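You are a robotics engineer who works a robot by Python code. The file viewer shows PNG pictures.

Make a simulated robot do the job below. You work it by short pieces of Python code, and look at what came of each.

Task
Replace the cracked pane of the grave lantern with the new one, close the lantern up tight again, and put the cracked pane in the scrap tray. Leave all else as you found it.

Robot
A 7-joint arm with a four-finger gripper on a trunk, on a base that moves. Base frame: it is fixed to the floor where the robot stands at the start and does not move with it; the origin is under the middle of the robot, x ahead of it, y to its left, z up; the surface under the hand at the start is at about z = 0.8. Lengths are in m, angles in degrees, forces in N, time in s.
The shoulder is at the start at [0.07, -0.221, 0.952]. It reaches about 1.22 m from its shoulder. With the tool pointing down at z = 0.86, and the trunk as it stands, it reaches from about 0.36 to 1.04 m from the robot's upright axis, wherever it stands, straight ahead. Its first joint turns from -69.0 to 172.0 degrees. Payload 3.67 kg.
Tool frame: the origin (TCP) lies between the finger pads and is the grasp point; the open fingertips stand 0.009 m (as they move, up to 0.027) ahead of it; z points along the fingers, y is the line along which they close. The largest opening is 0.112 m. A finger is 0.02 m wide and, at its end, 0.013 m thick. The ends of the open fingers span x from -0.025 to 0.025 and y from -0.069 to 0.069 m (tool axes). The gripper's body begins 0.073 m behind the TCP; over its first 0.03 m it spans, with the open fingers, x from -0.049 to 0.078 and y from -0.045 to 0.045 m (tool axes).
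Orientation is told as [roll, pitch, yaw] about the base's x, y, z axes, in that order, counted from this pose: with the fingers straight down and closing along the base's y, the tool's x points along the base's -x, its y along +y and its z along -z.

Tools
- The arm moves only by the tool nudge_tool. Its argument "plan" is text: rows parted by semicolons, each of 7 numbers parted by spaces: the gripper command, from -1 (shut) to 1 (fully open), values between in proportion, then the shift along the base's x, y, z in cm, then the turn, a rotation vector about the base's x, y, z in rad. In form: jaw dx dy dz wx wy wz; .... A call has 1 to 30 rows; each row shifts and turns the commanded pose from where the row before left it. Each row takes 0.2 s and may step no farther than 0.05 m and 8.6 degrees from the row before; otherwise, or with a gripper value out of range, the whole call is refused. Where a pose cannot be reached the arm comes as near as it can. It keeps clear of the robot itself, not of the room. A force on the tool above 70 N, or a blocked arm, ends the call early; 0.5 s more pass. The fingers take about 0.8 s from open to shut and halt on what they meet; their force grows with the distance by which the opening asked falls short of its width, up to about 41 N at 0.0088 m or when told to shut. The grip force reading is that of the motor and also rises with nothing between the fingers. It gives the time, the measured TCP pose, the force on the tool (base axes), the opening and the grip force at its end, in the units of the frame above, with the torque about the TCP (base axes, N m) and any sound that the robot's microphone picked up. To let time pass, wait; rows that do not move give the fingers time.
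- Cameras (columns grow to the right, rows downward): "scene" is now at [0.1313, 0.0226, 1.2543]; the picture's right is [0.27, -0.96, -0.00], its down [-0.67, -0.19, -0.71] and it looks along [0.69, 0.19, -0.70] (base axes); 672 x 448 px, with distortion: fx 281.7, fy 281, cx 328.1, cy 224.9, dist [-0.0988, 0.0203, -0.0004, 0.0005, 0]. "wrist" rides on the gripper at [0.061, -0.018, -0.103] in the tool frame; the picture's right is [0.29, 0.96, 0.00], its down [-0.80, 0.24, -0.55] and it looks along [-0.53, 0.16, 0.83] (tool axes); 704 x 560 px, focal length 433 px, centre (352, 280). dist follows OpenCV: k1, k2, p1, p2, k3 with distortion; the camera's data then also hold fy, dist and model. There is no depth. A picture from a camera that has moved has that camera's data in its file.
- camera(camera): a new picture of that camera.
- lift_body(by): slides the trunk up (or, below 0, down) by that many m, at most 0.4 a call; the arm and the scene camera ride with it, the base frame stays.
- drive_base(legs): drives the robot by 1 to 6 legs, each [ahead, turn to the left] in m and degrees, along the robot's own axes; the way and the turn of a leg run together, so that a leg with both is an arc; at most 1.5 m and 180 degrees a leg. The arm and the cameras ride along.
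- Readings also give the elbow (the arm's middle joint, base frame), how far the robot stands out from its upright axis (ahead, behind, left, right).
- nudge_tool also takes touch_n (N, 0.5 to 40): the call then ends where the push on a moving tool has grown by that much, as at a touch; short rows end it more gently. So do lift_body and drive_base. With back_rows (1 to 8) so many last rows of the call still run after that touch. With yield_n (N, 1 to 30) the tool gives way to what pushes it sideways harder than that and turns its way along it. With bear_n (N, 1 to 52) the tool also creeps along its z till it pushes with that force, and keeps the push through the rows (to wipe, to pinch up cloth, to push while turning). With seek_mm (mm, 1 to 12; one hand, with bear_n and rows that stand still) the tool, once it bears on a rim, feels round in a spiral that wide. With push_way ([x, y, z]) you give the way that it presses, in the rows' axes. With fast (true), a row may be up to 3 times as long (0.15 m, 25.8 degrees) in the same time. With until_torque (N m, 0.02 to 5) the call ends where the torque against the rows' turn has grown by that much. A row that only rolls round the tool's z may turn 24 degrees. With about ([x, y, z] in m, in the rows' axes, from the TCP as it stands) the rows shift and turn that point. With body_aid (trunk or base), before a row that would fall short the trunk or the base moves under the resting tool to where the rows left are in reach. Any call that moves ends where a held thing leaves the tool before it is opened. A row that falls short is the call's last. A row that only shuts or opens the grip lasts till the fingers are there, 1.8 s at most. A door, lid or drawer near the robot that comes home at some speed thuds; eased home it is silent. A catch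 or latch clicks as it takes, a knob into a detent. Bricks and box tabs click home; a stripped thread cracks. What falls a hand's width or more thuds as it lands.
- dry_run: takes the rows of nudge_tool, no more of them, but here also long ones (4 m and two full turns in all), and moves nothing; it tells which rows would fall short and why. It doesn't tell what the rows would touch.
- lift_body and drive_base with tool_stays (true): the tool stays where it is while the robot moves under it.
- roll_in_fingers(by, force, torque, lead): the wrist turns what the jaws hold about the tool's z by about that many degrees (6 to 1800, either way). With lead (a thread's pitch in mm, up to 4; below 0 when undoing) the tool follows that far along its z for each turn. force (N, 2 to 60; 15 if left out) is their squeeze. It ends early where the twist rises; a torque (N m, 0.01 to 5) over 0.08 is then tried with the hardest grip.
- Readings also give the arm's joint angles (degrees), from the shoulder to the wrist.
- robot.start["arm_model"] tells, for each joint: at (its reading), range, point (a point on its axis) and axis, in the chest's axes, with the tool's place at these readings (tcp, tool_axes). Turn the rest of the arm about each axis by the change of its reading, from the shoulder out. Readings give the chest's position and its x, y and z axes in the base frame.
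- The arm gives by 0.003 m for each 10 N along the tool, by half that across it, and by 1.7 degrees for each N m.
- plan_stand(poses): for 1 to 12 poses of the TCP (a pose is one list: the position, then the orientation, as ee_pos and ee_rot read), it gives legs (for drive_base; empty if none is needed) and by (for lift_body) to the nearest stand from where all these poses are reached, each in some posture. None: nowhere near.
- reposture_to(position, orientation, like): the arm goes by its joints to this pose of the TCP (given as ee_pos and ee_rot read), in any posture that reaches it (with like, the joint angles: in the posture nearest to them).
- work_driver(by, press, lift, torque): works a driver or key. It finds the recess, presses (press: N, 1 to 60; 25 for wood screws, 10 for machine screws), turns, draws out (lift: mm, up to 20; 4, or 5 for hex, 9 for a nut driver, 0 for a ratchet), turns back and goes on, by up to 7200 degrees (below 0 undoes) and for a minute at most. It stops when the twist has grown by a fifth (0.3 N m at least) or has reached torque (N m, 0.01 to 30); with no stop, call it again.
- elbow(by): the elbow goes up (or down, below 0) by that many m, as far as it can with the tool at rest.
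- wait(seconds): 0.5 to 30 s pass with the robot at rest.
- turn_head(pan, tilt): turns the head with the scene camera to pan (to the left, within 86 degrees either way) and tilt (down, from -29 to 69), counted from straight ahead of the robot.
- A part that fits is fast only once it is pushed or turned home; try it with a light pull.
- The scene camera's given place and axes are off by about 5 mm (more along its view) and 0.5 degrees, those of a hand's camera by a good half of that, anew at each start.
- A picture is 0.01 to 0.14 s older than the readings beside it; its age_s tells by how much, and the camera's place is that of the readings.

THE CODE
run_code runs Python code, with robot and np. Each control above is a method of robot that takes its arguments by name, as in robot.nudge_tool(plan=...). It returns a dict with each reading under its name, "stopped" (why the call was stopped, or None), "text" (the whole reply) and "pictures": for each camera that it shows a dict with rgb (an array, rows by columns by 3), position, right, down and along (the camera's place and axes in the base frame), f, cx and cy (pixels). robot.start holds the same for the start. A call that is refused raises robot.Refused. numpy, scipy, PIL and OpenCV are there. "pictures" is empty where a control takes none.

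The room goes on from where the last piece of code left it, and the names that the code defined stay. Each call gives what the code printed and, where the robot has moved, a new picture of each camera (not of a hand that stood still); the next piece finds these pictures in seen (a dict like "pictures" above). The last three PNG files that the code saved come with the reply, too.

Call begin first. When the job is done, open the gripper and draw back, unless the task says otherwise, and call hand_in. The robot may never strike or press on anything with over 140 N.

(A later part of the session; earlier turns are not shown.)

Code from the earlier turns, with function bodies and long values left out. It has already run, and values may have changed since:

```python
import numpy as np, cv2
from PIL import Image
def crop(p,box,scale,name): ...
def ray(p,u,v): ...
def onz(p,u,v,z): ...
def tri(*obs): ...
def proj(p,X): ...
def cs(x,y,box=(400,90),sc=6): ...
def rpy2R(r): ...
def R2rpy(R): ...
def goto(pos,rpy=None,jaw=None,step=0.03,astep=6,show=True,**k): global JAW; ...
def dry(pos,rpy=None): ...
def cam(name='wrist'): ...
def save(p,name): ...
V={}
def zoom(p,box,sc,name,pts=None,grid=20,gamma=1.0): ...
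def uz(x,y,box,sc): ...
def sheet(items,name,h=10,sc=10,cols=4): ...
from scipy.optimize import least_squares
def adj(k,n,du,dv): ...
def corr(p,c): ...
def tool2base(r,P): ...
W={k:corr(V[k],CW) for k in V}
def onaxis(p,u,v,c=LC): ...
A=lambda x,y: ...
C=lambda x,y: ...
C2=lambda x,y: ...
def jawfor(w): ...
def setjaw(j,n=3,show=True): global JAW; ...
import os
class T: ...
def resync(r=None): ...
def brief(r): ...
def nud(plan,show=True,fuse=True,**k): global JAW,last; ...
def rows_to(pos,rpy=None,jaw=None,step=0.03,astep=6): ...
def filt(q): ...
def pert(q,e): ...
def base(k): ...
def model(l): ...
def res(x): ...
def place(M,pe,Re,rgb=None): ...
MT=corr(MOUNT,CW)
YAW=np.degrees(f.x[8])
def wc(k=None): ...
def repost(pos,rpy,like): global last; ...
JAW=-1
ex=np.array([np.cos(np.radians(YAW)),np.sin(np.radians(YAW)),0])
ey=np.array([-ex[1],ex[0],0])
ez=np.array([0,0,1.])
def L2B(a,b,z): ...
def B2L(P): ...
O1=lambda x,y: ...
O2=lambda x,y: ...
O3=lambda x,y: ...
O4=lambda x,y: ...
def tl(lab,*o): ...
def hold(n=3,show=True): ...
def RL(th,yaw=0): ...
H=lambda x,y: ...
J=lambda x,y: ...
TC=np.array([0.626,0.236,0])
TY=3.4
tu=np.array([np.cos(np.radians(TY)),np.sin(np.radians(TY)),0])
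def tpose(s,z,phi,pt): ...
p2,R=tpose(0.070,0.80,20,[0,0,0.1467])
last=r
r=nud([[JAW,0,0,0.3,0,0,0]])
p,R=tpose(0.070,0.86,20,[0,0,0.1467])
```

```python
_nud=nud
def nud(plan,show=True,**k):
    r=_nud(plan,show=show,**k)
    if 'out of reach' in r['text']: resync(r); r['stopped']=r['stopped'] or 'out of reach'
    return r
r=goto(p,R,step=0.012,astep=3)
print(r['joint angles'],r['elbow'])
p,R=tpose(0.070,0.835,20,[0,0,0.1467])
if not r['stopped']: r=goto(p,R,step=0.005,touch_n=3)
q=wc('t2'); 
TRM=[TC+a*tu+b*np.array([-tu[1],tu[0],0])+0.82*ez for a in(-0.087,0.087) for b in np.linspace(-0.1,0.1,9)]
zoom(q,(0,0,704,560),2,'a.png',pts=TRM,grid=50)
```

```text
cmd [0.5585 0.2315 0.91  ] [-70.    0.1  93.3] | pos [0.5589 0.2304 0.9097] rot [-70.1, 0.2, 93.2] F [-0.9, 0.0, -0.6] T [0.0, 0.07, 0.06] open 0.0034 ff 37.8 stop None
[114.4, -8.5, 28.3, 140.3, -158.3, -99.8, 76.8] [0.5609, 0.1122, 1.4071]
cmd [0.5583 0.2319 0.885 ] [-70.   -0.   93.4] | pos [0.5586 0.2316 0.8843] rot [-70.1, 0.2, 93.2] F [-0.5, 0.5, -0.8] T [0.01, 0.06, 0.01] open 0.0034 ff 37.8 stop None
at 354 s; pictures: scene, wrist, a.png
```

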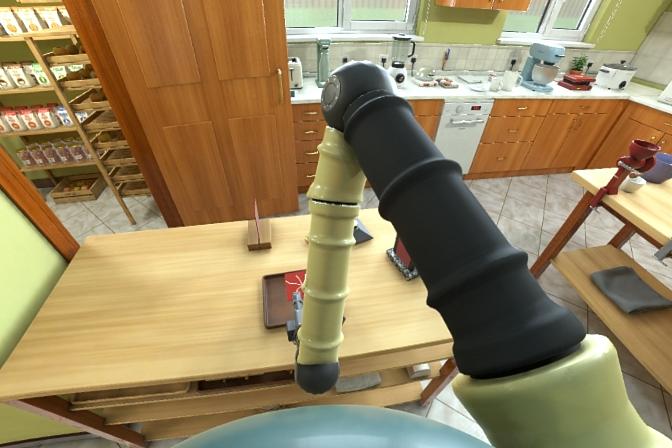

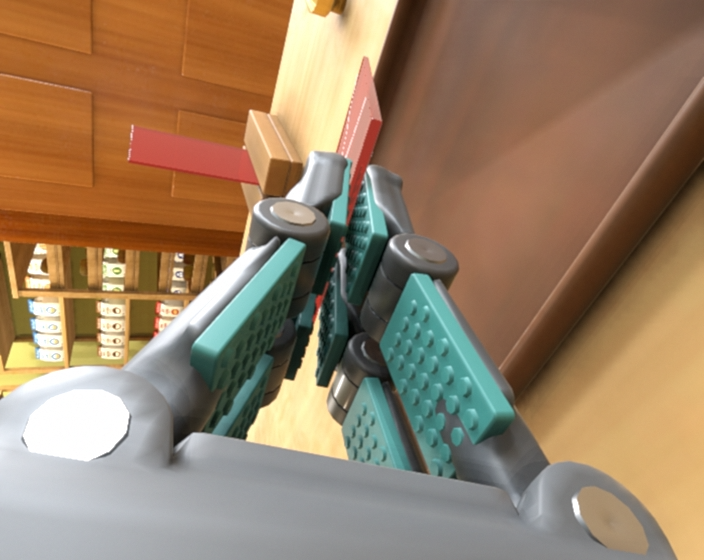

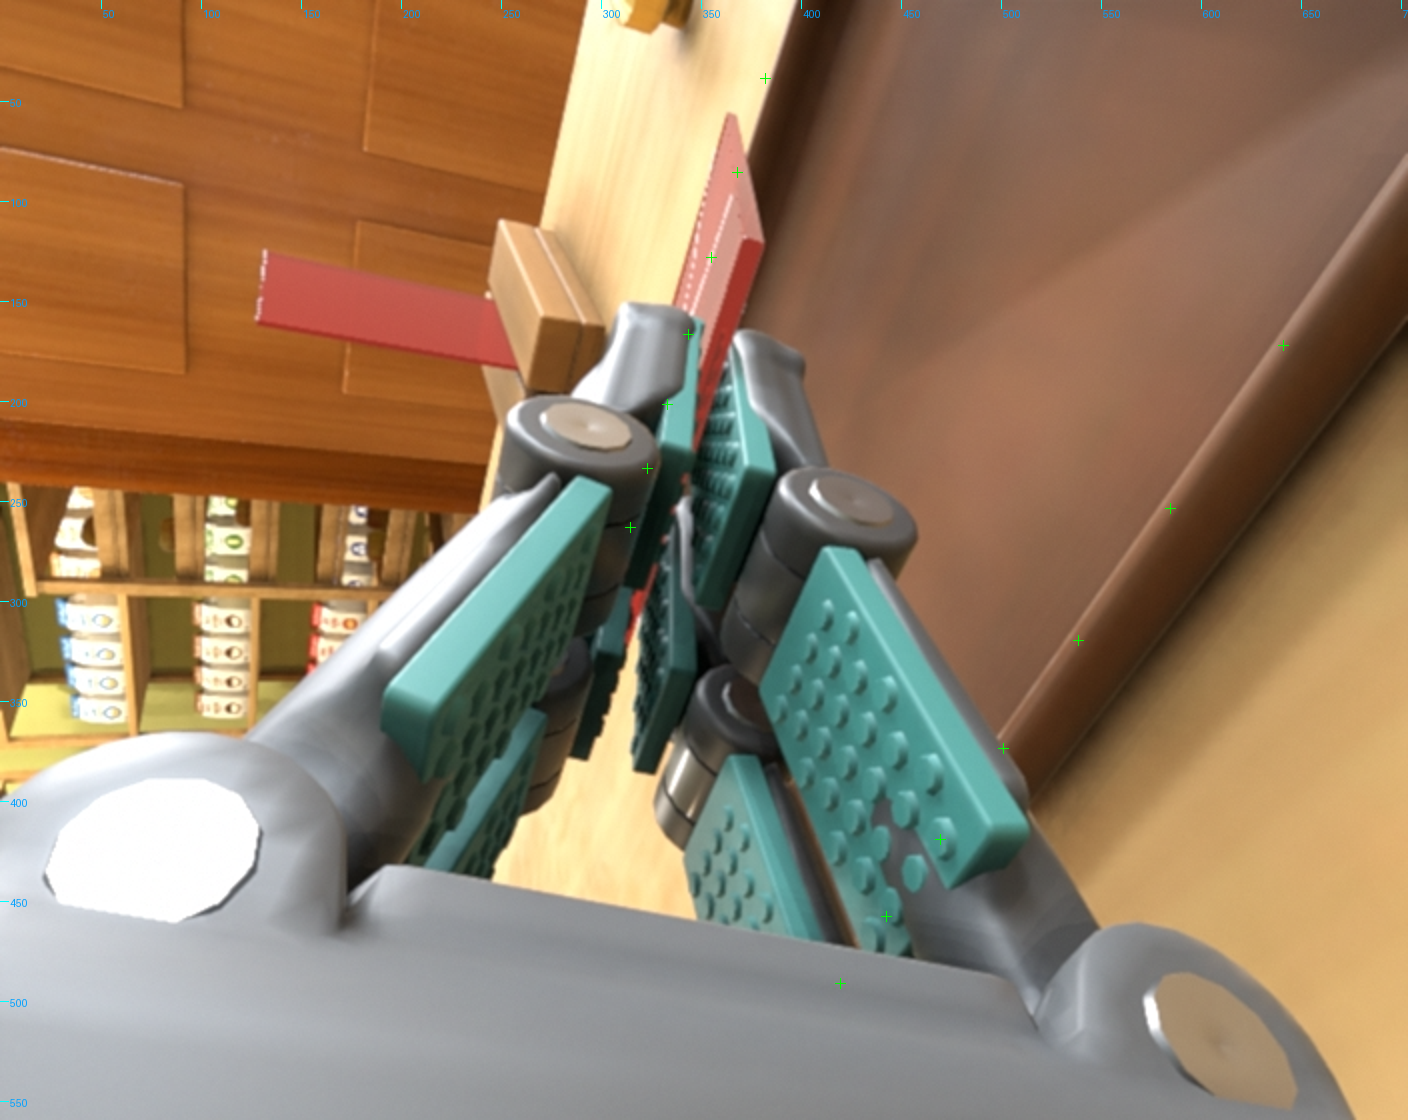

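```python
r=nud([[JAW,0,0,-0.3,0,0,0]]*6,touch_n=2)
def faredge(): return T.p+T.R@np.array([0,0,0.1467])
print(faredge())
for i in range(14):
    r=nud([[JAW,0,0,-0.12,0,0,0]]+[[JAW,0,0,0,0,0,0]]*3,show=False)
    print(round(faredge()[2],4),r['mean force'],r['wrist_torque'])
    if r['mean force'][2]>-0.1 and r['wrist_torque'][1]<0.02: break
q=wc('t3'); print(r['joint angles'])
```

```text
cmd [0.5587 0.2318 0.867 ] [-70.   -0.   93.4] | pos [0.5599 0.2313 0.8672] rot [-70.1, 0.2, 93.2] F [0.3, 0.2, -0.6] T [0.01, 0.03, -0.01] open 0.0034 ff 37.6 stop None
[0.6963 0.2399 0.8168]
0.8156 [-0.22, -0.24, -0.83] [0.0, 0.04, -0.01]
0.8144 [-0.35, -0.1, -0.39] [0.03, 0.08, -0.02]
0.8132 [0.08, -0.29, -1.1] [-0.02, 0.06, -0.01]
0.812 [-0.08, -0.15, -0.94] [0.02, 0.05, 0.04]
0.8108 [0.1, 0.29, -1.09] [0.01, 0.08, 0.02]
0.8096 [-0.16, -0.38, -0.77] [0.01, 0.03, -0.05]
0.8084 [-0.37, 0.44, -0.84] [0.0, 0.06, 0.03]
0.8072 [0.05, -0.03, -0.84] [0.0, 0.08, 0.01]
0.806 [-0.22, -0.24, -0.24] [0.01, -0.02, -0.04]
0.8048 [-0.63, 0.15, -0.27] [0.09, -0.01, 0.05]
0.8036 [-0.45, 0.14, 0.47] [0.07, -0.1, 0.01]
[107.7, -10.9, 24.6, 135.9, -160.4, -102.1, 78.8]
at 366 s; pictures: scene, wrist
```

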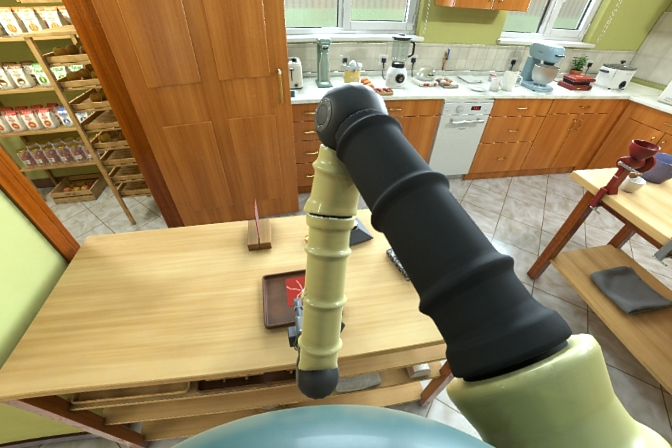

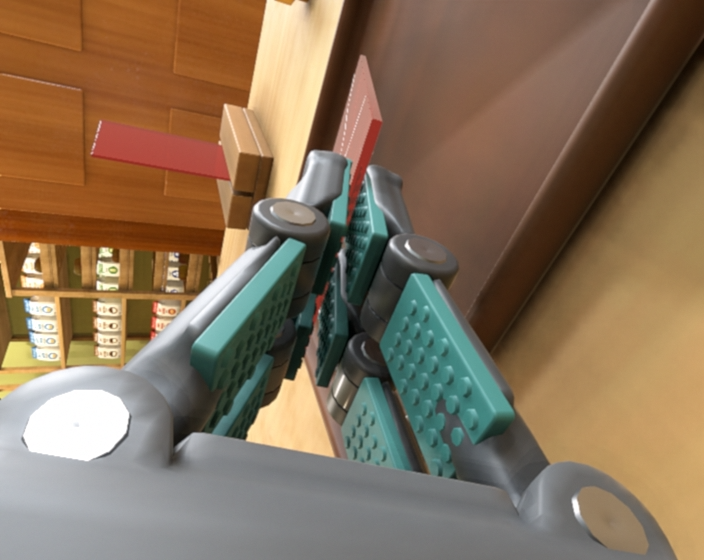

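```python
nud([[JAW,0,0,0.12,0,0,0]])
nud([[jawfor(w),0,0,0,0,0,0] for w in (0.005,0.005,0.009,0.013,0.017,0.021,0.025,0.025)])
q=wc('t4');save(V['t4'],'a.png')
cpt=np.array([0,0.0125,0.0117]); c0=T.p+T.R@cpt; print(c0,(c0-TC)@tu)
for phi in (28,36,44,52):
    R=RL(90-phi,TY); r=goto(c0-R@cpt,R,step=0.005,astep=2,touch_n=4)
    if r['stopped']: break
q=wc('t5')
```

```text
cmd [0.5587 0.2318 0.855 ] [-70.   -0.   93.4] | pos [0.559  0.2321 0.8562] rot [-70.2, 0.2, 93.2] F [0.4, 0.0, -2.2] T [0.01, 0.05, 0.0] open 0.0034 ff 37.8 stop None
cmd [0.5587 0.2318 0.855 ] [-70.   -0.   93.4] | pos [0.5585 0.232  0.8557] rot [-70.1, -0.2, 93.3] F [-0.3, 0.2, -1.8] T [-0.03, -0.01, 0.02] open 0.0253 ff 0.0 stop None
  >> mean force: [-0.15, 0.04, -0.46]
[0.5654 0.2322 0.8393] -0.060753533615424356
cmd [0.561  0.2319 0.8558] [-62.1  -0.1  93.4] | pos [0.5612 0.232  0.8557] rot [-62.4, -0.3, 93.3] F [-0.4, -0.3, -0.7] T [0.01, 0.04, 0.02] open 0.0253 ff 0.2 stop None
cmd [0.5632 0.2321 0.8563] [-54.   -0.   93.4] | pos [0.5626 0.2325 0.8569] rot [-54.2, 0.0, 93.5] F [0.3, 0.1, -1.6] T [0.0, -0.01, 0.01] open 0.0253 ff 0.3 stop None
cmd [0.5656 0.2322 0.8564] [-46.    0.   93.4] | pos [0.5654 0.2324 0.8567] rot [-46.0, 0.1, 93.6] F [0.7, 0.4, -0.9] T [0.01, -0.03, 0.01] open 0.0253 ff 0.4 stop None
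cmd [0.5681 0.2323 0.8563] [-38.    0.   93.4] | pos [0.5687 0.2319 0.8575] rot [-38.1, 0.2, 93.4] F [-0.8, 0.1, 1.0] T [0.0, 0.01, 0.01] open 0.0253 ff 0.1 stop None
at 375 s; pictures: scene, wrist, a.png
```

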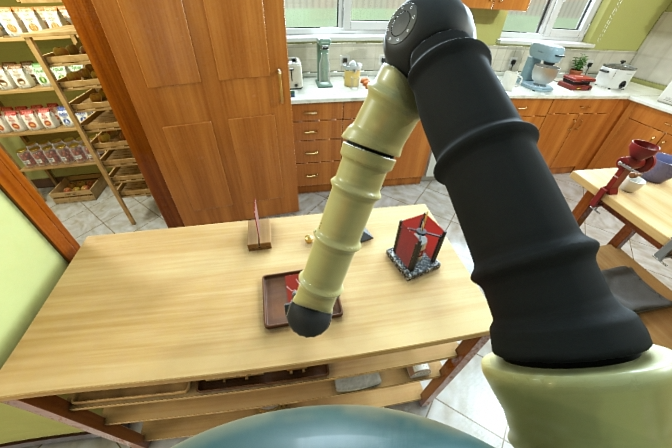

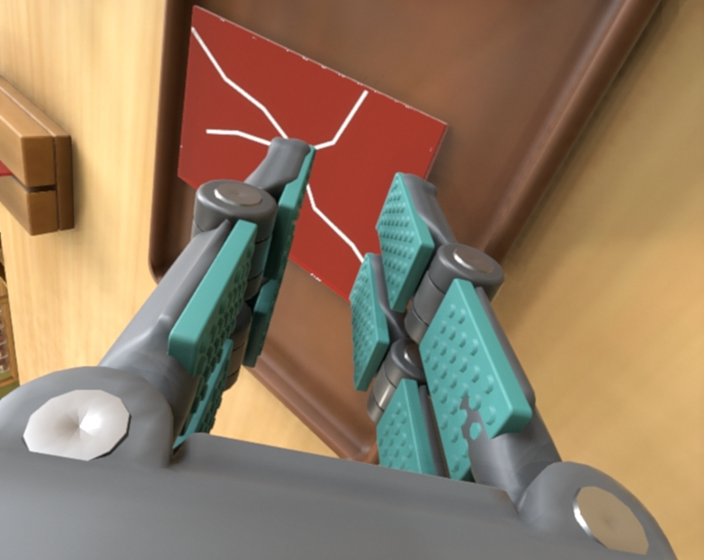

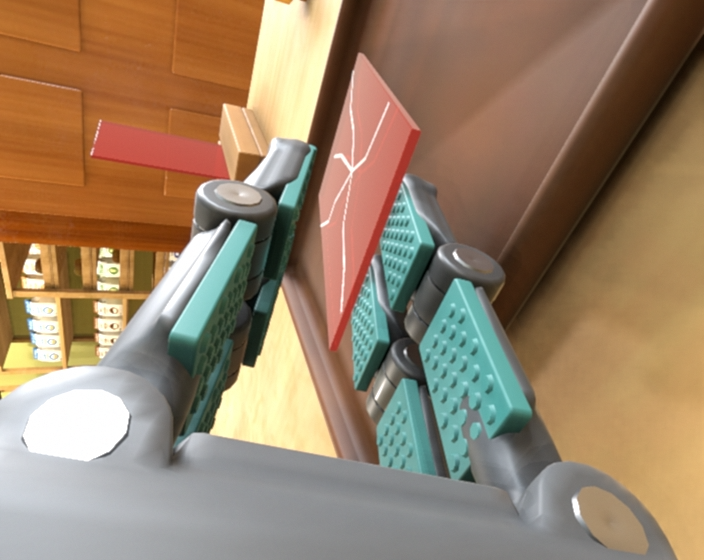

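```python
goto(T.p+[-0.005,0,0.04],step=0.01)
goto([0.60,0.2,1.0],[0,0,93],step=0.02,astep=5)
goto([0.60,0.22,1.05],[0,0,0],astep=8,jaw=1)
q=wc('t6'); print(last['joint angles'])
```

```text
cmd [0.5632 0.2323 0.8964] [-38.    0.1  93.4] | pos [0.5642 0.2326 0.897 ] rot [-38.1, 0.2, 93.4] F [0.8, 0.1, 0.2] T [0.02, 0.03, 0.03] open 0.0253 ff 0.1 stop None
cmd [0.6    0.2    1.0001] [ 0. -0. 93.] | pos [0.6    0.1997 1.0014] rot [0.0, -0.3, 93.2] F [0.2, 1.1, -0.9] T [-0.01, 0.0, 0.03] open 0.0253 ff 0.1 stop None
cmd [0.5999 0.22   1.0499] [ 0. -0.  0.] | pos [0.5993 0.2204 1.0494] rot [0.2, -0.1, 0.0] F [0.2, -0.6, -0.7] T [0.01, -0.01, -0.01] open 0.1114 ff 0.1 stop None
[150.1, -1.2, 24.9, 121.1, -20.7, -32.5, 39.4]
at 382 s; pictures: scene, wrist
```

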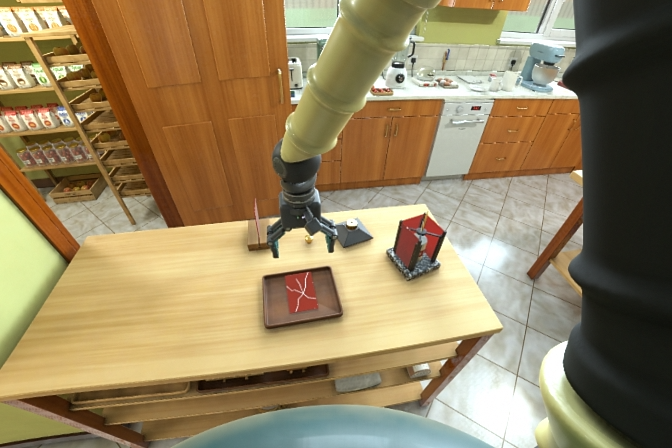

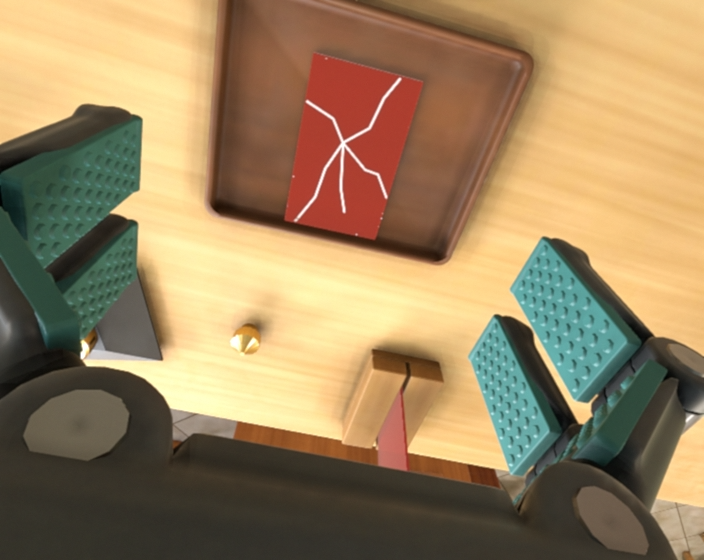

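```python
for uv in [(315,54),(423,80),(377,239),(285,221)]:
    X=onz(W['t6'],*uv,0.808);print(X,(X-TC)@tu)
goto([0.75,0.25,1.08],[0,0,0])
r=robot.lift_body(by=-0.12,tool_stays=True); last=r; brief(r)
goto([0.86,0.33,1.03],[0,0,2]); q=wc('n4');save(V['n4'],'a.png')
goto([0.86,0.39,1.03],[0,0,2]); q=wc('n5');save(V['n5'],'b.png')
goto([0.9003,0.3594,1.01],[0,0,1.8],jaw=jawfor(0.03)); q=wc('n6'); print(last['joint angles'])
```

```text
[0.5771 0.1918 0.808 ] -0.051449170987221474
[0.5705 0.2715 0.808 ] -0.05333343496658743
[0.7045 0.2816 0.808 ] 0.08105583893063603
[0.7112 0.1988 0.808 ] 0.08280365381167624
cmd [0.7499 0.2498 1.0799] [ 0. -0.  0.] | pos [0.7491 0.2484 1.0791] rot [0.2, -0.1, 0.2] F [0.2, 0.3, 0.4] T [0.01, -0.03, -0.01] open 0.1114 ff 0.1 stop None
cmd [0.7499 0.2498 1.0799] [ 0. -0.  0.] | pos [0.75   0.2487 1.0823] rot [0.2, -0.2, 0.2] F [-0.3, 0.5, 0.5] T [0.0, -0.02, 0.0] open 0.1114 ff 0.0 stop None
cmd [0.8598 0.3298 1.03  ] [0. 0. 2.] | pos [0.8584 0.3278 1.0296] rot [0.0, 0.3, 1.9] F [0.5, -0.2, 0.5] T [0.0, -0.02, -0.02] open 0.1114 ff 0.0 stop None
cmd [0.8598 0.3899 1.03  ] [-0.  0.  2.] | pos [0.8576 0.3889 1.0298] rot [-0.1, 0.2, 1.9] F [0.1, 0.9, 0.3] T [0.03, -0.04, 0.01] open 0.1114 ff 0.0 stop None
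cmd [0.9002 0.3593 1.0098] [ 0.  -0.   1.8] | pos [0.8992 0.3584 1.0083] rot [0.1, -0.1, 1.8] F [0.2, -0.1, -0.3] T [-0.03, 0.0, 0.0] open 0.0299 ff 0.1 stop None
[127.5, -10.7, 27.6, 62.3, -17.0, -67.0, 29.4]
at 389 s; pictures: scene, wrist, a.png, b.png
```

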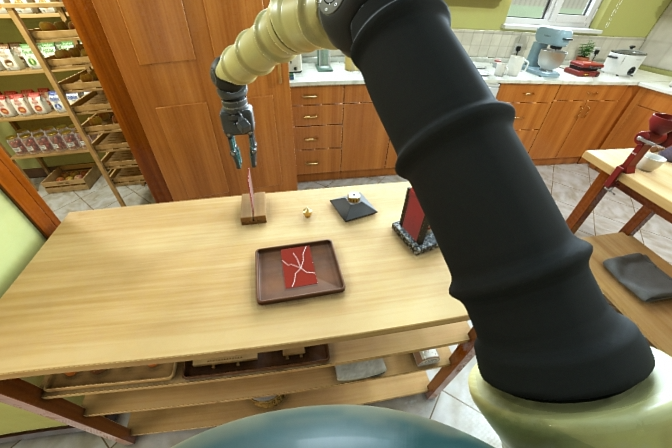

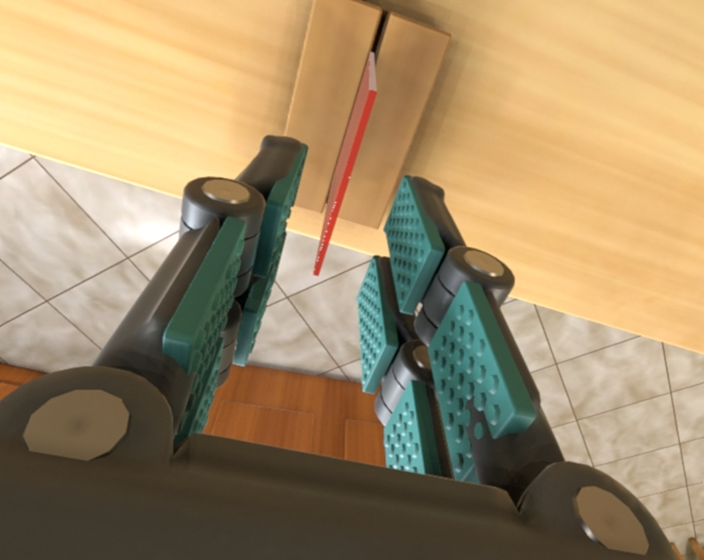

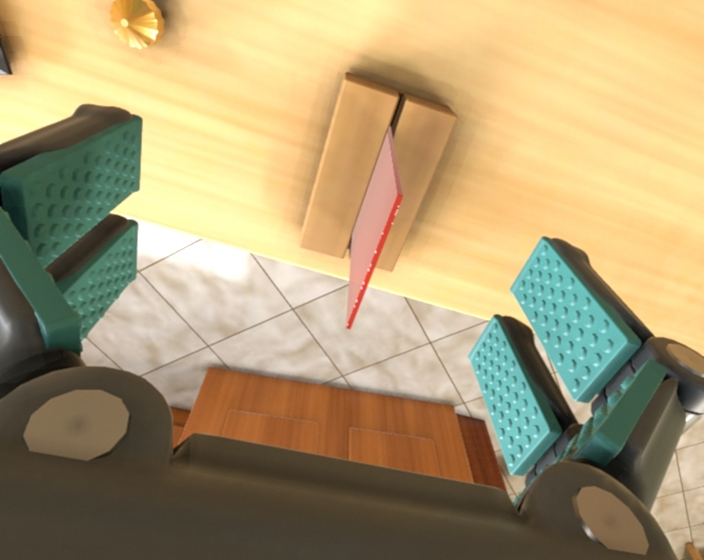

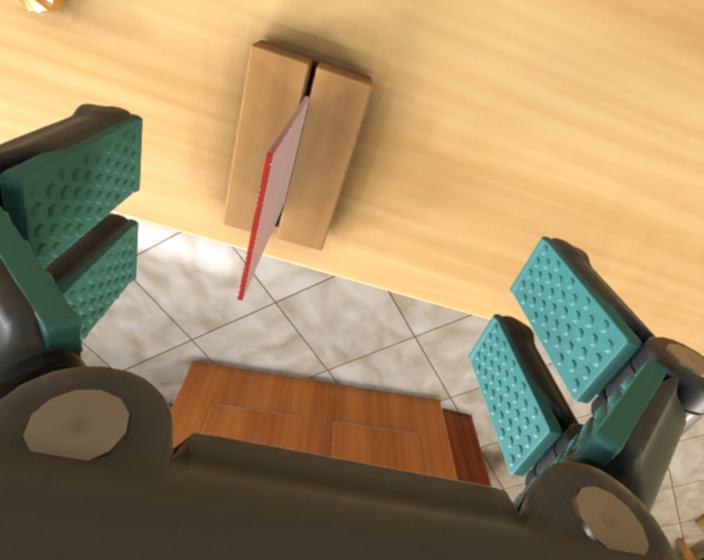

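```python
pts={'n4':[(400,195.5),(348.5,328),(390,127)],'n5':[(269,153),(240.5,299.5),(306.5,96.5)],'n6':[(372.5,91),(316,275),(372,52.5)]}
sheet([(V[k],uv,k) for k in pts for uv in pts[k]],'a.png',cols=3,h=12,sc=10)
for i in range(3): print(tri(*[(W[k],*pts[k][i]) for k in pts]))
print(tri(*[(W[k],*pts[k][0]) for k in pts],(W['n1'],463,413)));print(tri(*[(W[k],*pts[k][1]) for k in pts],(W['n1'],312,413)))
```

```text
(array([0.8606, 0.3592, 0.9489]), [0.0003, 0.0003, 0.0005])
(array([0.9417, 0.3621, 0.948 ]), [0.0001, 0.0001, 0.0002])
(array([0.8597, 0.3639, 0.8239]), [0.0002, 0.0002, 0.0003])
(array([0.8607, 0.3592, 0.9485]), [0.0001, 0.0003, 0.0005, 0.0002])
(array([0.9415, 0.3621, 0.9483]), [0.0002, 0.0001, 0.0002, 0.0002])
at 389 s; pictures: a.png
```

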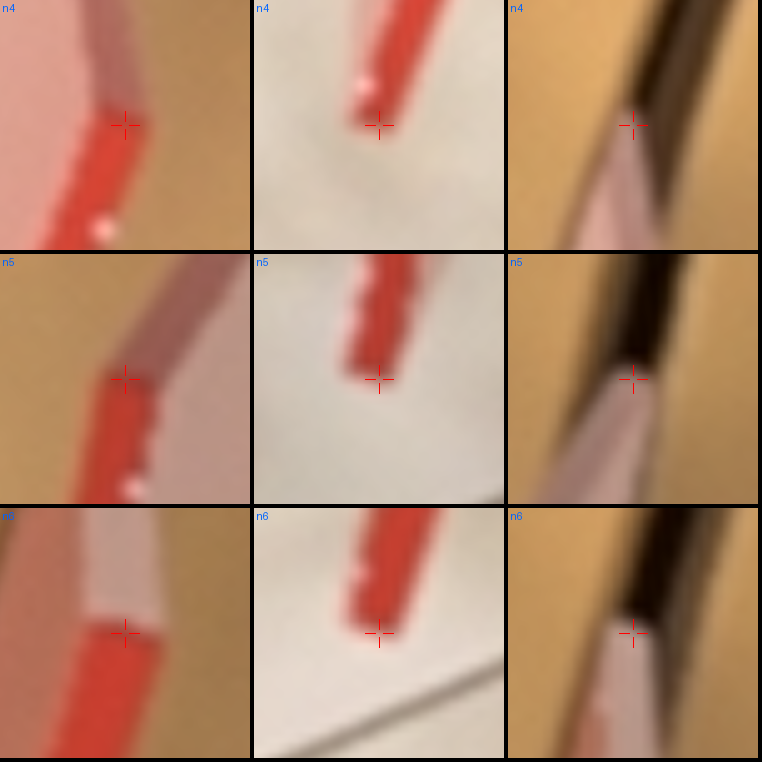

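```python
NT=np.array([0.9010,0.3603,0.9484]);RN=rpy2R([2.1,0,2.05])
goto(NT-RN[:,2]*0.045,RN,jaw=jawfor(0.016),step=0.01)
goto(NT-RN[:,2]*0.0117,RN,step=0.003,touch_n=3)
q=wc('n7')
PT=[[x,y,z] for x,z in((0.0408,0.0117),(-0.0408,0.0117),(0.0408,0.1467)) for y in(-0.0015,0.0015)]
def tpts(P): return T.p+np.array(P)@T.R.T
zoom(q,(260,30,440,380),3,'a.png',pts=tpts(PT))
```

```text
cmd [0.9009 0.3586 0.9933] [ 2.1 -0.   2. ] | pos [0.8995 0.3585 0.9926] rot [2.3, 0.0, 1.9] F [-0.7, 0.4, 0.9] T [0.0, 0.03, 0.0] open 0.0161 ff 0.2 stop None
cmd [0.901  0.3597 0.9601] [ 2.1 -0.   2. ] | pos [0.9005 0.3582 0.9603] rot [2.3, 0.0, 1.9] F [-0.8, -0.2, -0.1] T [-0.01, 0.03, -0.01] open 0.0161 ff 0.1 stop None
at 393 s; pictures: scene, wrist, a.png
```

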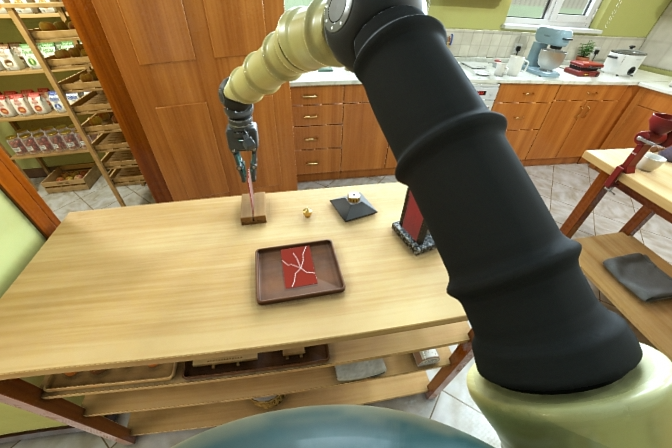

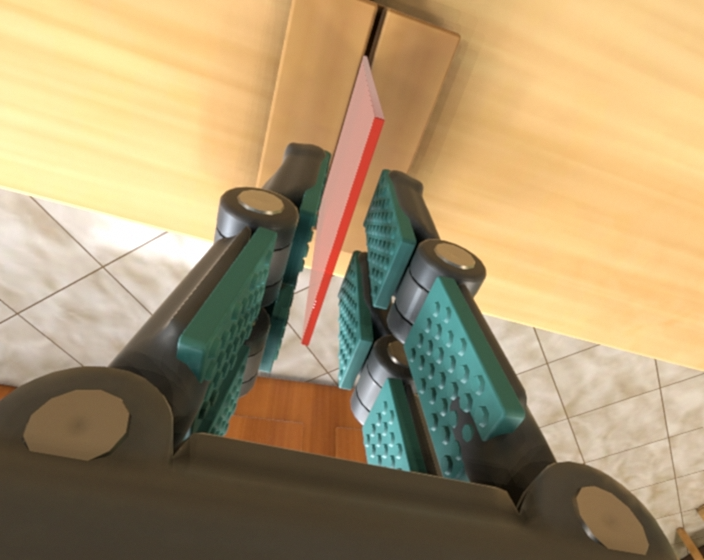

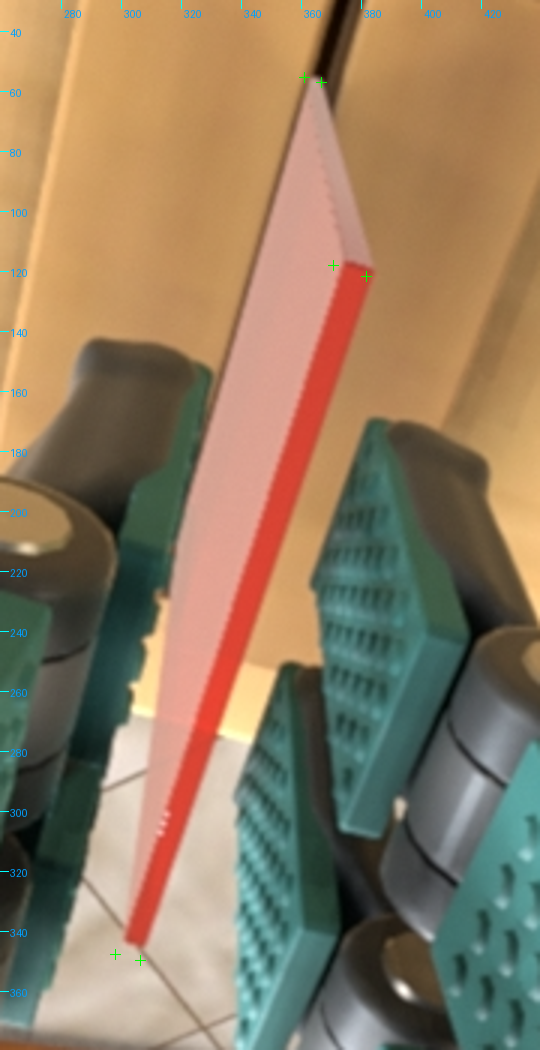

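```python
def fitoff(P,uv):
    f=least_squares(lambda d:np.r_[(proj(MT,np.array(P)+d)-np.array(uv)).ravel(),d/0.005],np.zeros(3),x_scale=0.001);return f.x,f.fun
d,e=fitoff([[0.0408,0,0.0117],[-0.0408,0,0.0117]],[(378.5,117.8),(304.3,343.8)]);print(d,e)
d0,e=fitoff([[0.0408,0,0.0117],[-0.0408,0,0.0117]],[(375.7,118.2),(302.3,349)]);print('old',d0,e)
goto(T.p+T.R@np.clip(d-d0,-0.0015,0.0015),step=0.002)
nud([[jawfor(w),0,0,0,0,0,0] for w in (0.012,0.008,0.004,0.0005,0.0005,0.0005,0.0005)])
print(hold(4))
q=wc('n8');zoom(q,(325,20,405,170),6,'a.png',grid=10,gamma=0.8,pts=tpts(PT))
```

```text
[0.0001 0.0007 0.0026] [-0.2307 -0.1132  0.3095  0.1759  0.0241  0.1308  0.5147]
old [ 0.0004 -0.0002 -0.0006] [ 0.4468  0.1583 -0.6215 -0.2192  0.0883 -0.0382 -0.1106]
cmd [0.9013 0.3606 0.9586] [ 2.1 -0.   2. ] | pos [0.9013 0.36   0.9586] rot [2.3, 0.0, 1.9] F [0.4, -0.1, 0.5] T [-0.02, 0.05, -0.02] open 0.0161 ff 0.2 stop None
cmd [0.9013 0.3606 0.9586] [ 2.1 -0.   2. ] | pos [0.9011 0.3596 0.9583] rot [2.3, 0.1, 1.9] F [0.2, 0.3, 0.8] T [0.01, 0.0, -0.03] open 0.0031 ff 37.8 stop None
  >> mean force: [-0.18, -0.07, 0.25]
[-0.27 -0.02  0.4 ]
at 396 s; pictures: scene, wrist, a.png
```

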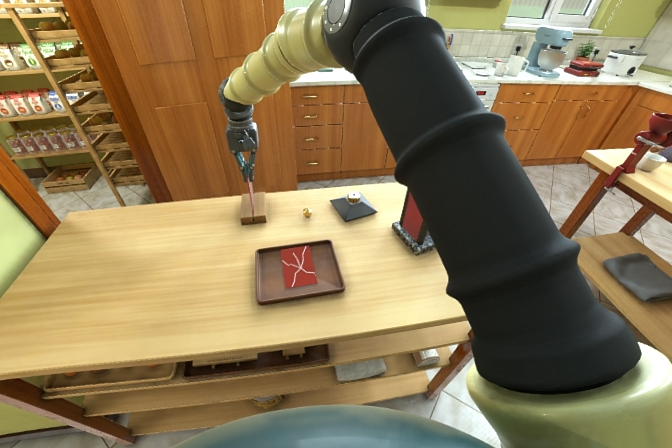

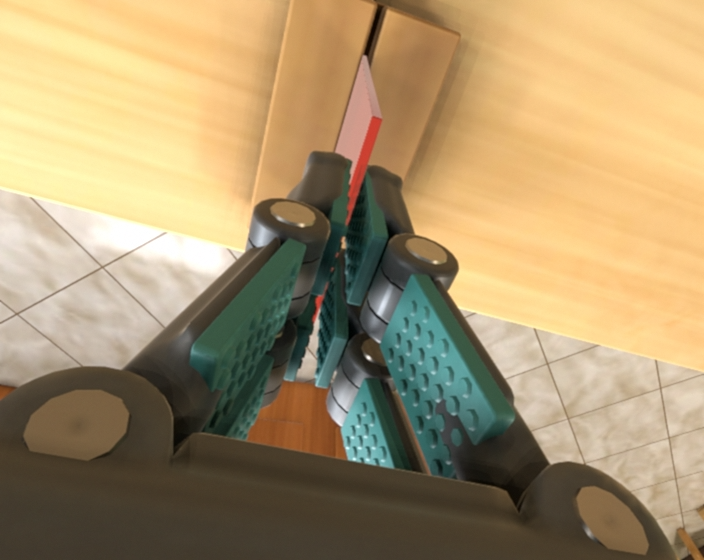

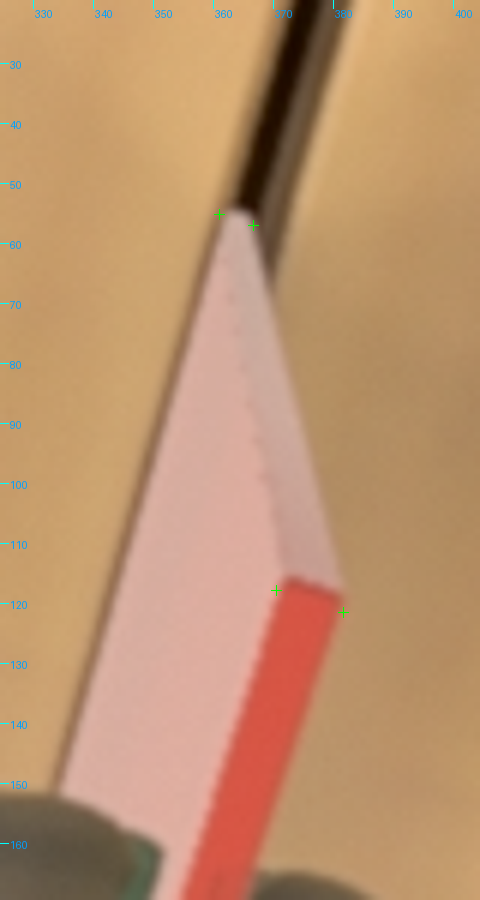

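```python
r=goto(T.p-T.R[:,2]*0.04,step=0.003,touch_n=5)
q=wc('n9')
if not r['stopped']:
    goto([0.89,0.35,1.10],[0,0,2],step=0.02)
    goto([0.75,0.15,1.17],[0,0,45],step=0.025)
    r=goto([0.64,-0.10,1.17],[0,0,YAW+90],step=0.025)
    print(r['joint angles'],r['elbow'])
```

```text
cmd [0.9014 0.3592 0.9986] [2.1 0.  2. ] | pos [0.9022 0.3602 0.9983] rot [2.3, 0.1, 1.9] F [-0.2, 0.4, -2.3] T [0.03, 0.0, 0.04] open 0.0031 ff 38.3 stop None
cmd [0.8899 0.35   1.1   ] [-0. -0.  2.] | pos [0.8894 0.3499 1.1003] rot [0.0, -0.1, 1.9] F [0.8, 0.2, -1.1] T [0.02, 0.01, 0.02] open 0.0031 ff 37.8 stop None
cmd [0.7501 0.1499 1.17  ] [ 0. -0. 45.] | pos [0.7511 0.1492 1.1703] rot [0.2, -0.3, 44.9] F [-0.3, -0.2, 0.1] T [0.03, 0.03, -0.01] open 0.0031 ff 37.0 stop None
cmd [ 0.6401 -0.1001  1.1701] [  0.   -0.  105.2] | pos [ 0.6405 -0.1008  1.1714] rot [0.1, -0.3, 105.3] F [-0.3, 0.4, -0.9] T [-0.01, 0.0, 0.0] open 0.0031 ff 37.5 stop None
[158.8, 48.7, 33.7, 108.7, -51.8, -83.5, -69.9] [0.2333, -0.3574, 1.4251]
at 406 s; pictures: scene, wrist
```

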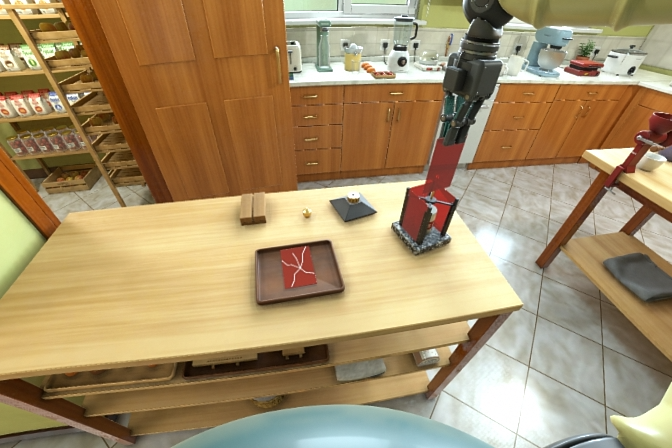

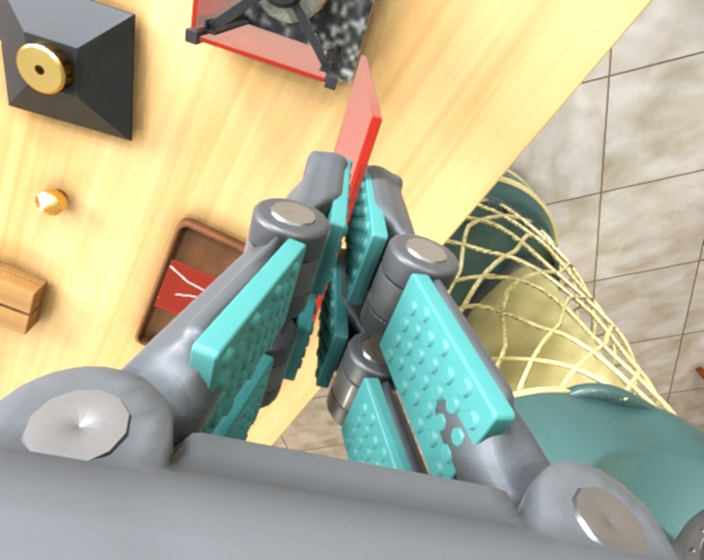

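```python
P6,R6=W['g6']['cmd'];print(P6,W['g5']['cmd'][0],W['g4']['cmd'][0])
goto([P6[0],P6[1],1.16],R6,step=0.015)
goto(P6,R6,step=0.005)
def cmp(keys,box=(325,20,405,140),sc=7,name='a.png'):
    ims=[]
    for k in keys:
        zoom(W[k],box,sc,'t.png',grid=10,gamma=0.8); ims.append(Image.open('t.png').copy())
    w,h=ims[0].size;im=Image.new('RGB',(w*len(ims),h))
    for i,t in enumerate(ims): im.paste(t,(w*i,0))
    im.save(name);os.remove('t.png')
def shift(k1,k2,box):
    g=lambda k:cv2.cvtColor(W[k]['rgb'],cv2.COLOR_RGB2GRAY).astype(np.float32)
    a,b=g(k1),g(k2);t=a[box[1]:box[3],box[0]:box[2]]
    M=np.array([[1,0,box[0]],[0,1,box[1]]],np.float32)
    m=8;x0,y0=max(box[0]-m,0),max(box[1]-m,0)
    c=cv2.matchTemplate(b[y0:box[3]+m,x0:box[2]+m],t,cv2.TM_CCOEFF_NORMED);j,i=np.unravel_index(c.argmax(),c.shape)
    M[0,2]=x0+i;M[1,2]=y0+j
    cc,M=cv2.findTransformECC(t,b,M,cv2.MOTION_TRANSLATION,(3,50,1e-5),None,3)
    return np.round([M[0,2]-box[0],M[1,2]-box[1],cc],2)
q=wc('i1');cmp(['g6','i1'])
print('post NR',shift('g6','i1',(345,15,380,48)),'FL',shift('g6','i1',(170,130,205,160)),'stud',shift('g6','i1',(238,108,262,132)))
```

```text
[ 0.6667 -0.1543  1.129 ] [ 0.6669 -0.1543  1.109 ] [ 0.6669 -0.1544  1.0891]
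cmd [ 0.6666 -0.1544  1.1603] [ -0.   -0.  105.2] | pos [ 0.6661 -0.1554  1.1633] rot [0.0, 0.0, 105.3] F [-0.6, -0.7, -0.9] T [-0.02, 0.0, 0.0] open 0.0031 ff 36.8 stop None
cmd [ 0.6667 -0.1543  1.1292] [ -0.   -0.  105.2] | pos [ 0.6666 -0.1545  1.1312] rot [0.0, 0.0, 105.3] F [-0.2, 0.1, -1.0] T [0.01, 0.01, 0.0] open 0.0031 ff 37.7 stop None
post NR [0.57 1.71 0.99] FL [1.16 0.57 1.  ] stud [1.44 1.18 0.99]
at 411 s; pictures: scene, wrist, a.png
```

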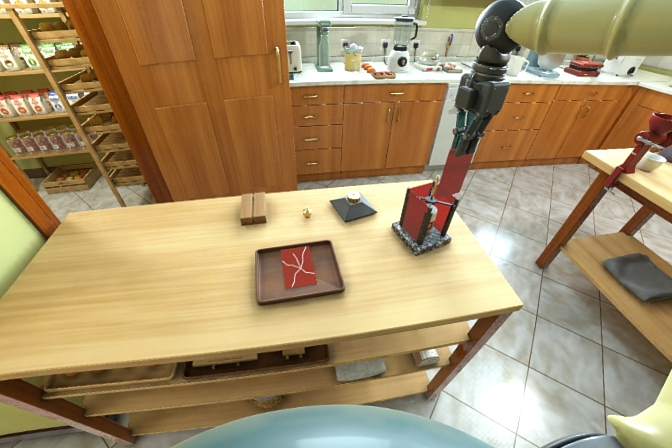

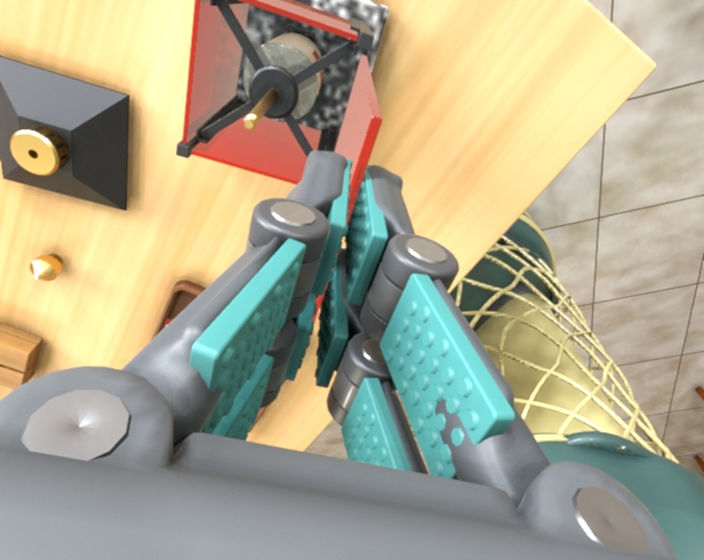

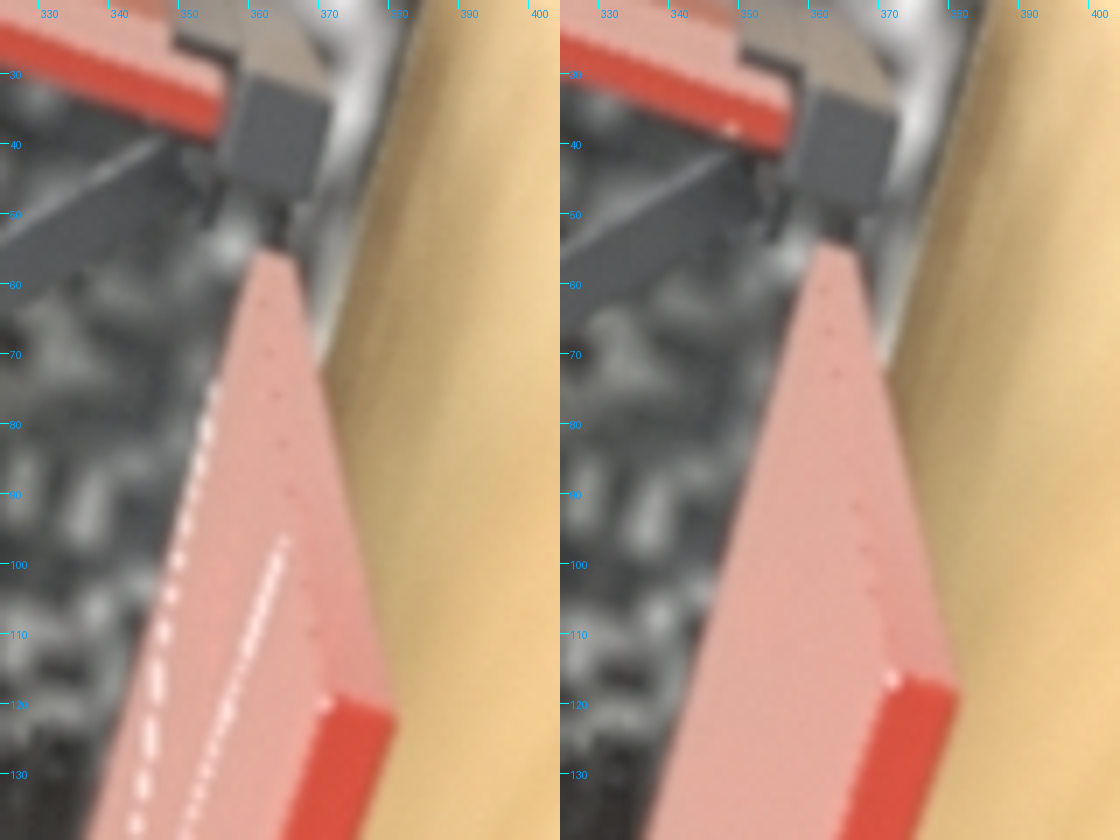

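```python
goto(T.p+0.0016*ey-0.0005*ex+[0,0,-0.008],step=0.003)
r=goto([T.p[0],T.p[1],1.1115],step=0.002,touch_n=2.5)
q=wc('i2');cmp(['g5','i2'])
print('post NR',shift('g5','i2',(345,18,380,50)),'FL',shift('g5','i2',(160,140,195,175)),'stud',shift('g5','i2',(228,118,256,146)))
```

```text
cmd [ 0.6657 -0.1529  1.1213] [ -0.   -0.  105.2] | pos [ 0.6649 -0.1527  1.1223] rot [0.0, 0.0, 105.3] F [-0.8, 0.1, -1.1] T [-0.03, -0.03, 0.01] open 0.0031 ff 37.5 stop None
cmd [ 0.6656 -0.1528  1.1115] [ -0.   -0.  105.2] | pos [ 0.6652 -0.1518  1.1119] rot [0.0, 0.0, 105.3] F [0.0, -0.2, -1.3] T [0.01, 0.0, 0.0] open 0.0031 ff 37.7 stop None
post NR [-0.78 -3.26  0.98] FL [-0.67 -4.45  1.  ] stud [-0.58 -5.21  0.99]
at 413 s; pictures: scene, wrist, a.png
```

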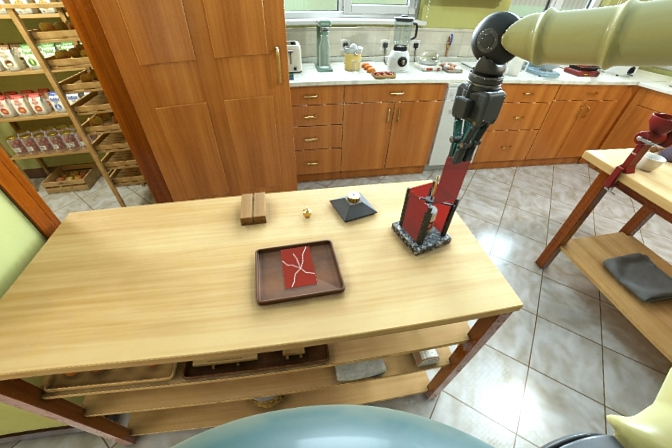

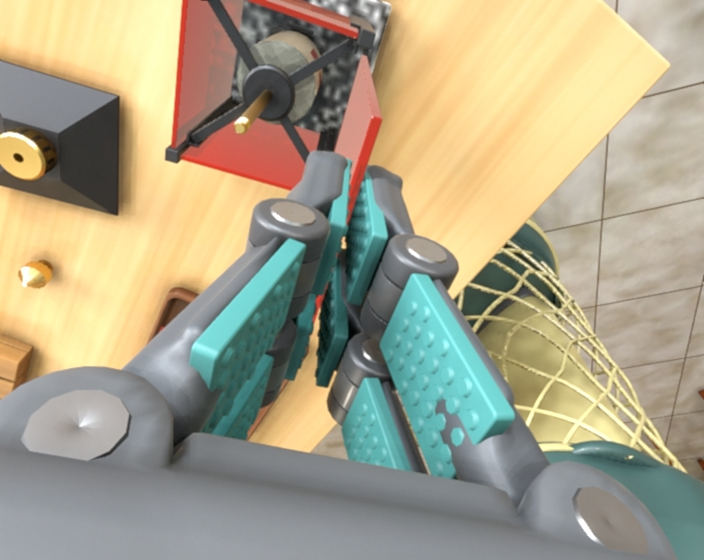

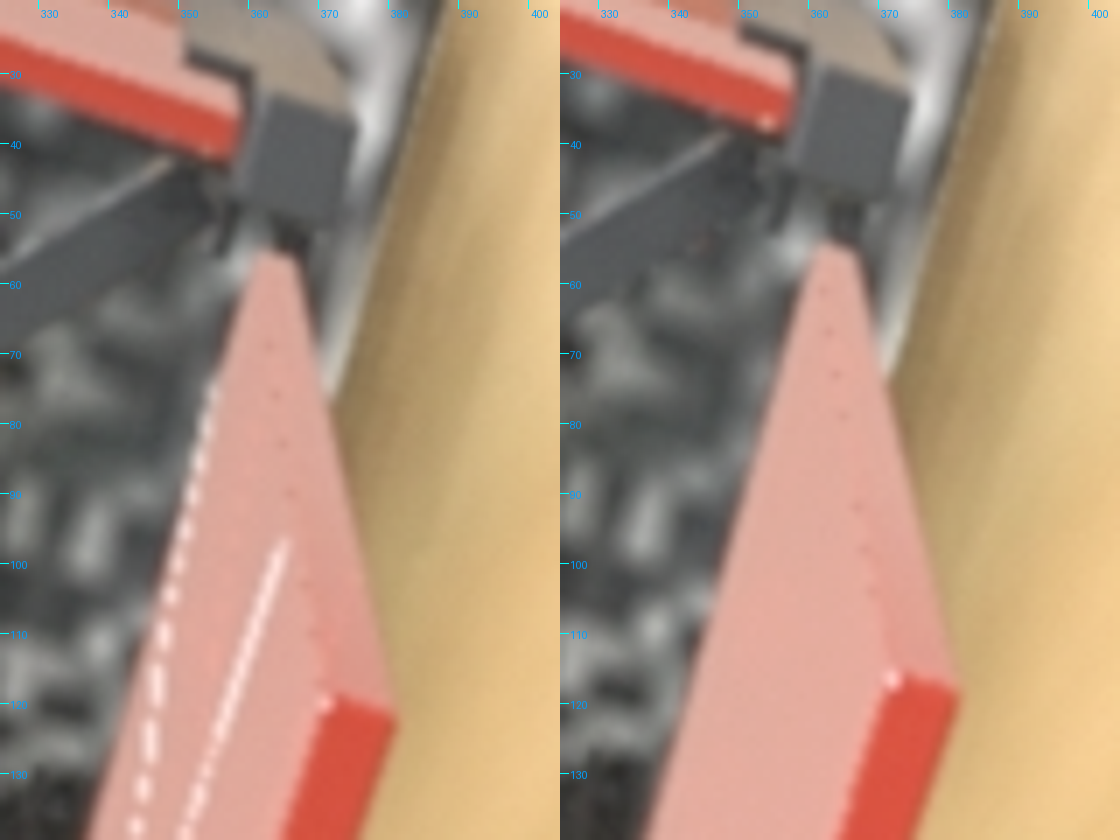

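```python
def intool(u,v,z):
    o,d=ray(MT,u,v);return o+d*(z-o[2])/d[2]
Z=lambda x,y:uz(x,y,(325,20),7)
print('ref pane',intool(*Z(256,248),0.1467),intool(*Z(294,258),0.1467))
print('ref post',intool(*Z(236,196),0.1497),intool(*Z(334,226),0.1497))
print('new pane',intool(*Z(818-560,241),0.148),intool(*Z(855-560,250),0.148))
print('new post',intool(*Z(790-560,175),0.1522),intool(*Z(888-560,203),0.1522))
print('new top',intool(*Z(892-560,670),0.013),intool(*Z(959-560,692),0.013),'ref top',intool(*Z(326,692),0.0117),intool(*Z(397,716),0.0117))
zoom(W['g2'],(350,85,410,135),14,'a.png',grid=10,gamma=0.7)
zoom(W['g2'],(275,325,335,380),14,'b.png',grid=10,gamma=0.5)
```

```text
ref pane [ 0.0409 -0.0016  0.1467] [0.0411 0.0013 0.1467]
ref post [ 0.0435 -0.0039  0.1497] [0.0437 0.0037 0.1497]
new pane [ 0.0413 -0.0015  0.148 ] [0.0415 0.0013 0.148 ]
new post [ 0.0444 -0.0046  0.1522] [0.0448 0.0029 0.1522]
new top [ 0.0413 -0.0013  0.013 ] [0.0413 0.0013 0.013 ] ref top [ 0.0408 -0.0014  0.0117] [0.0407 0.0014 0.0117]
at 413 s; pictures: a.png, b.png
```

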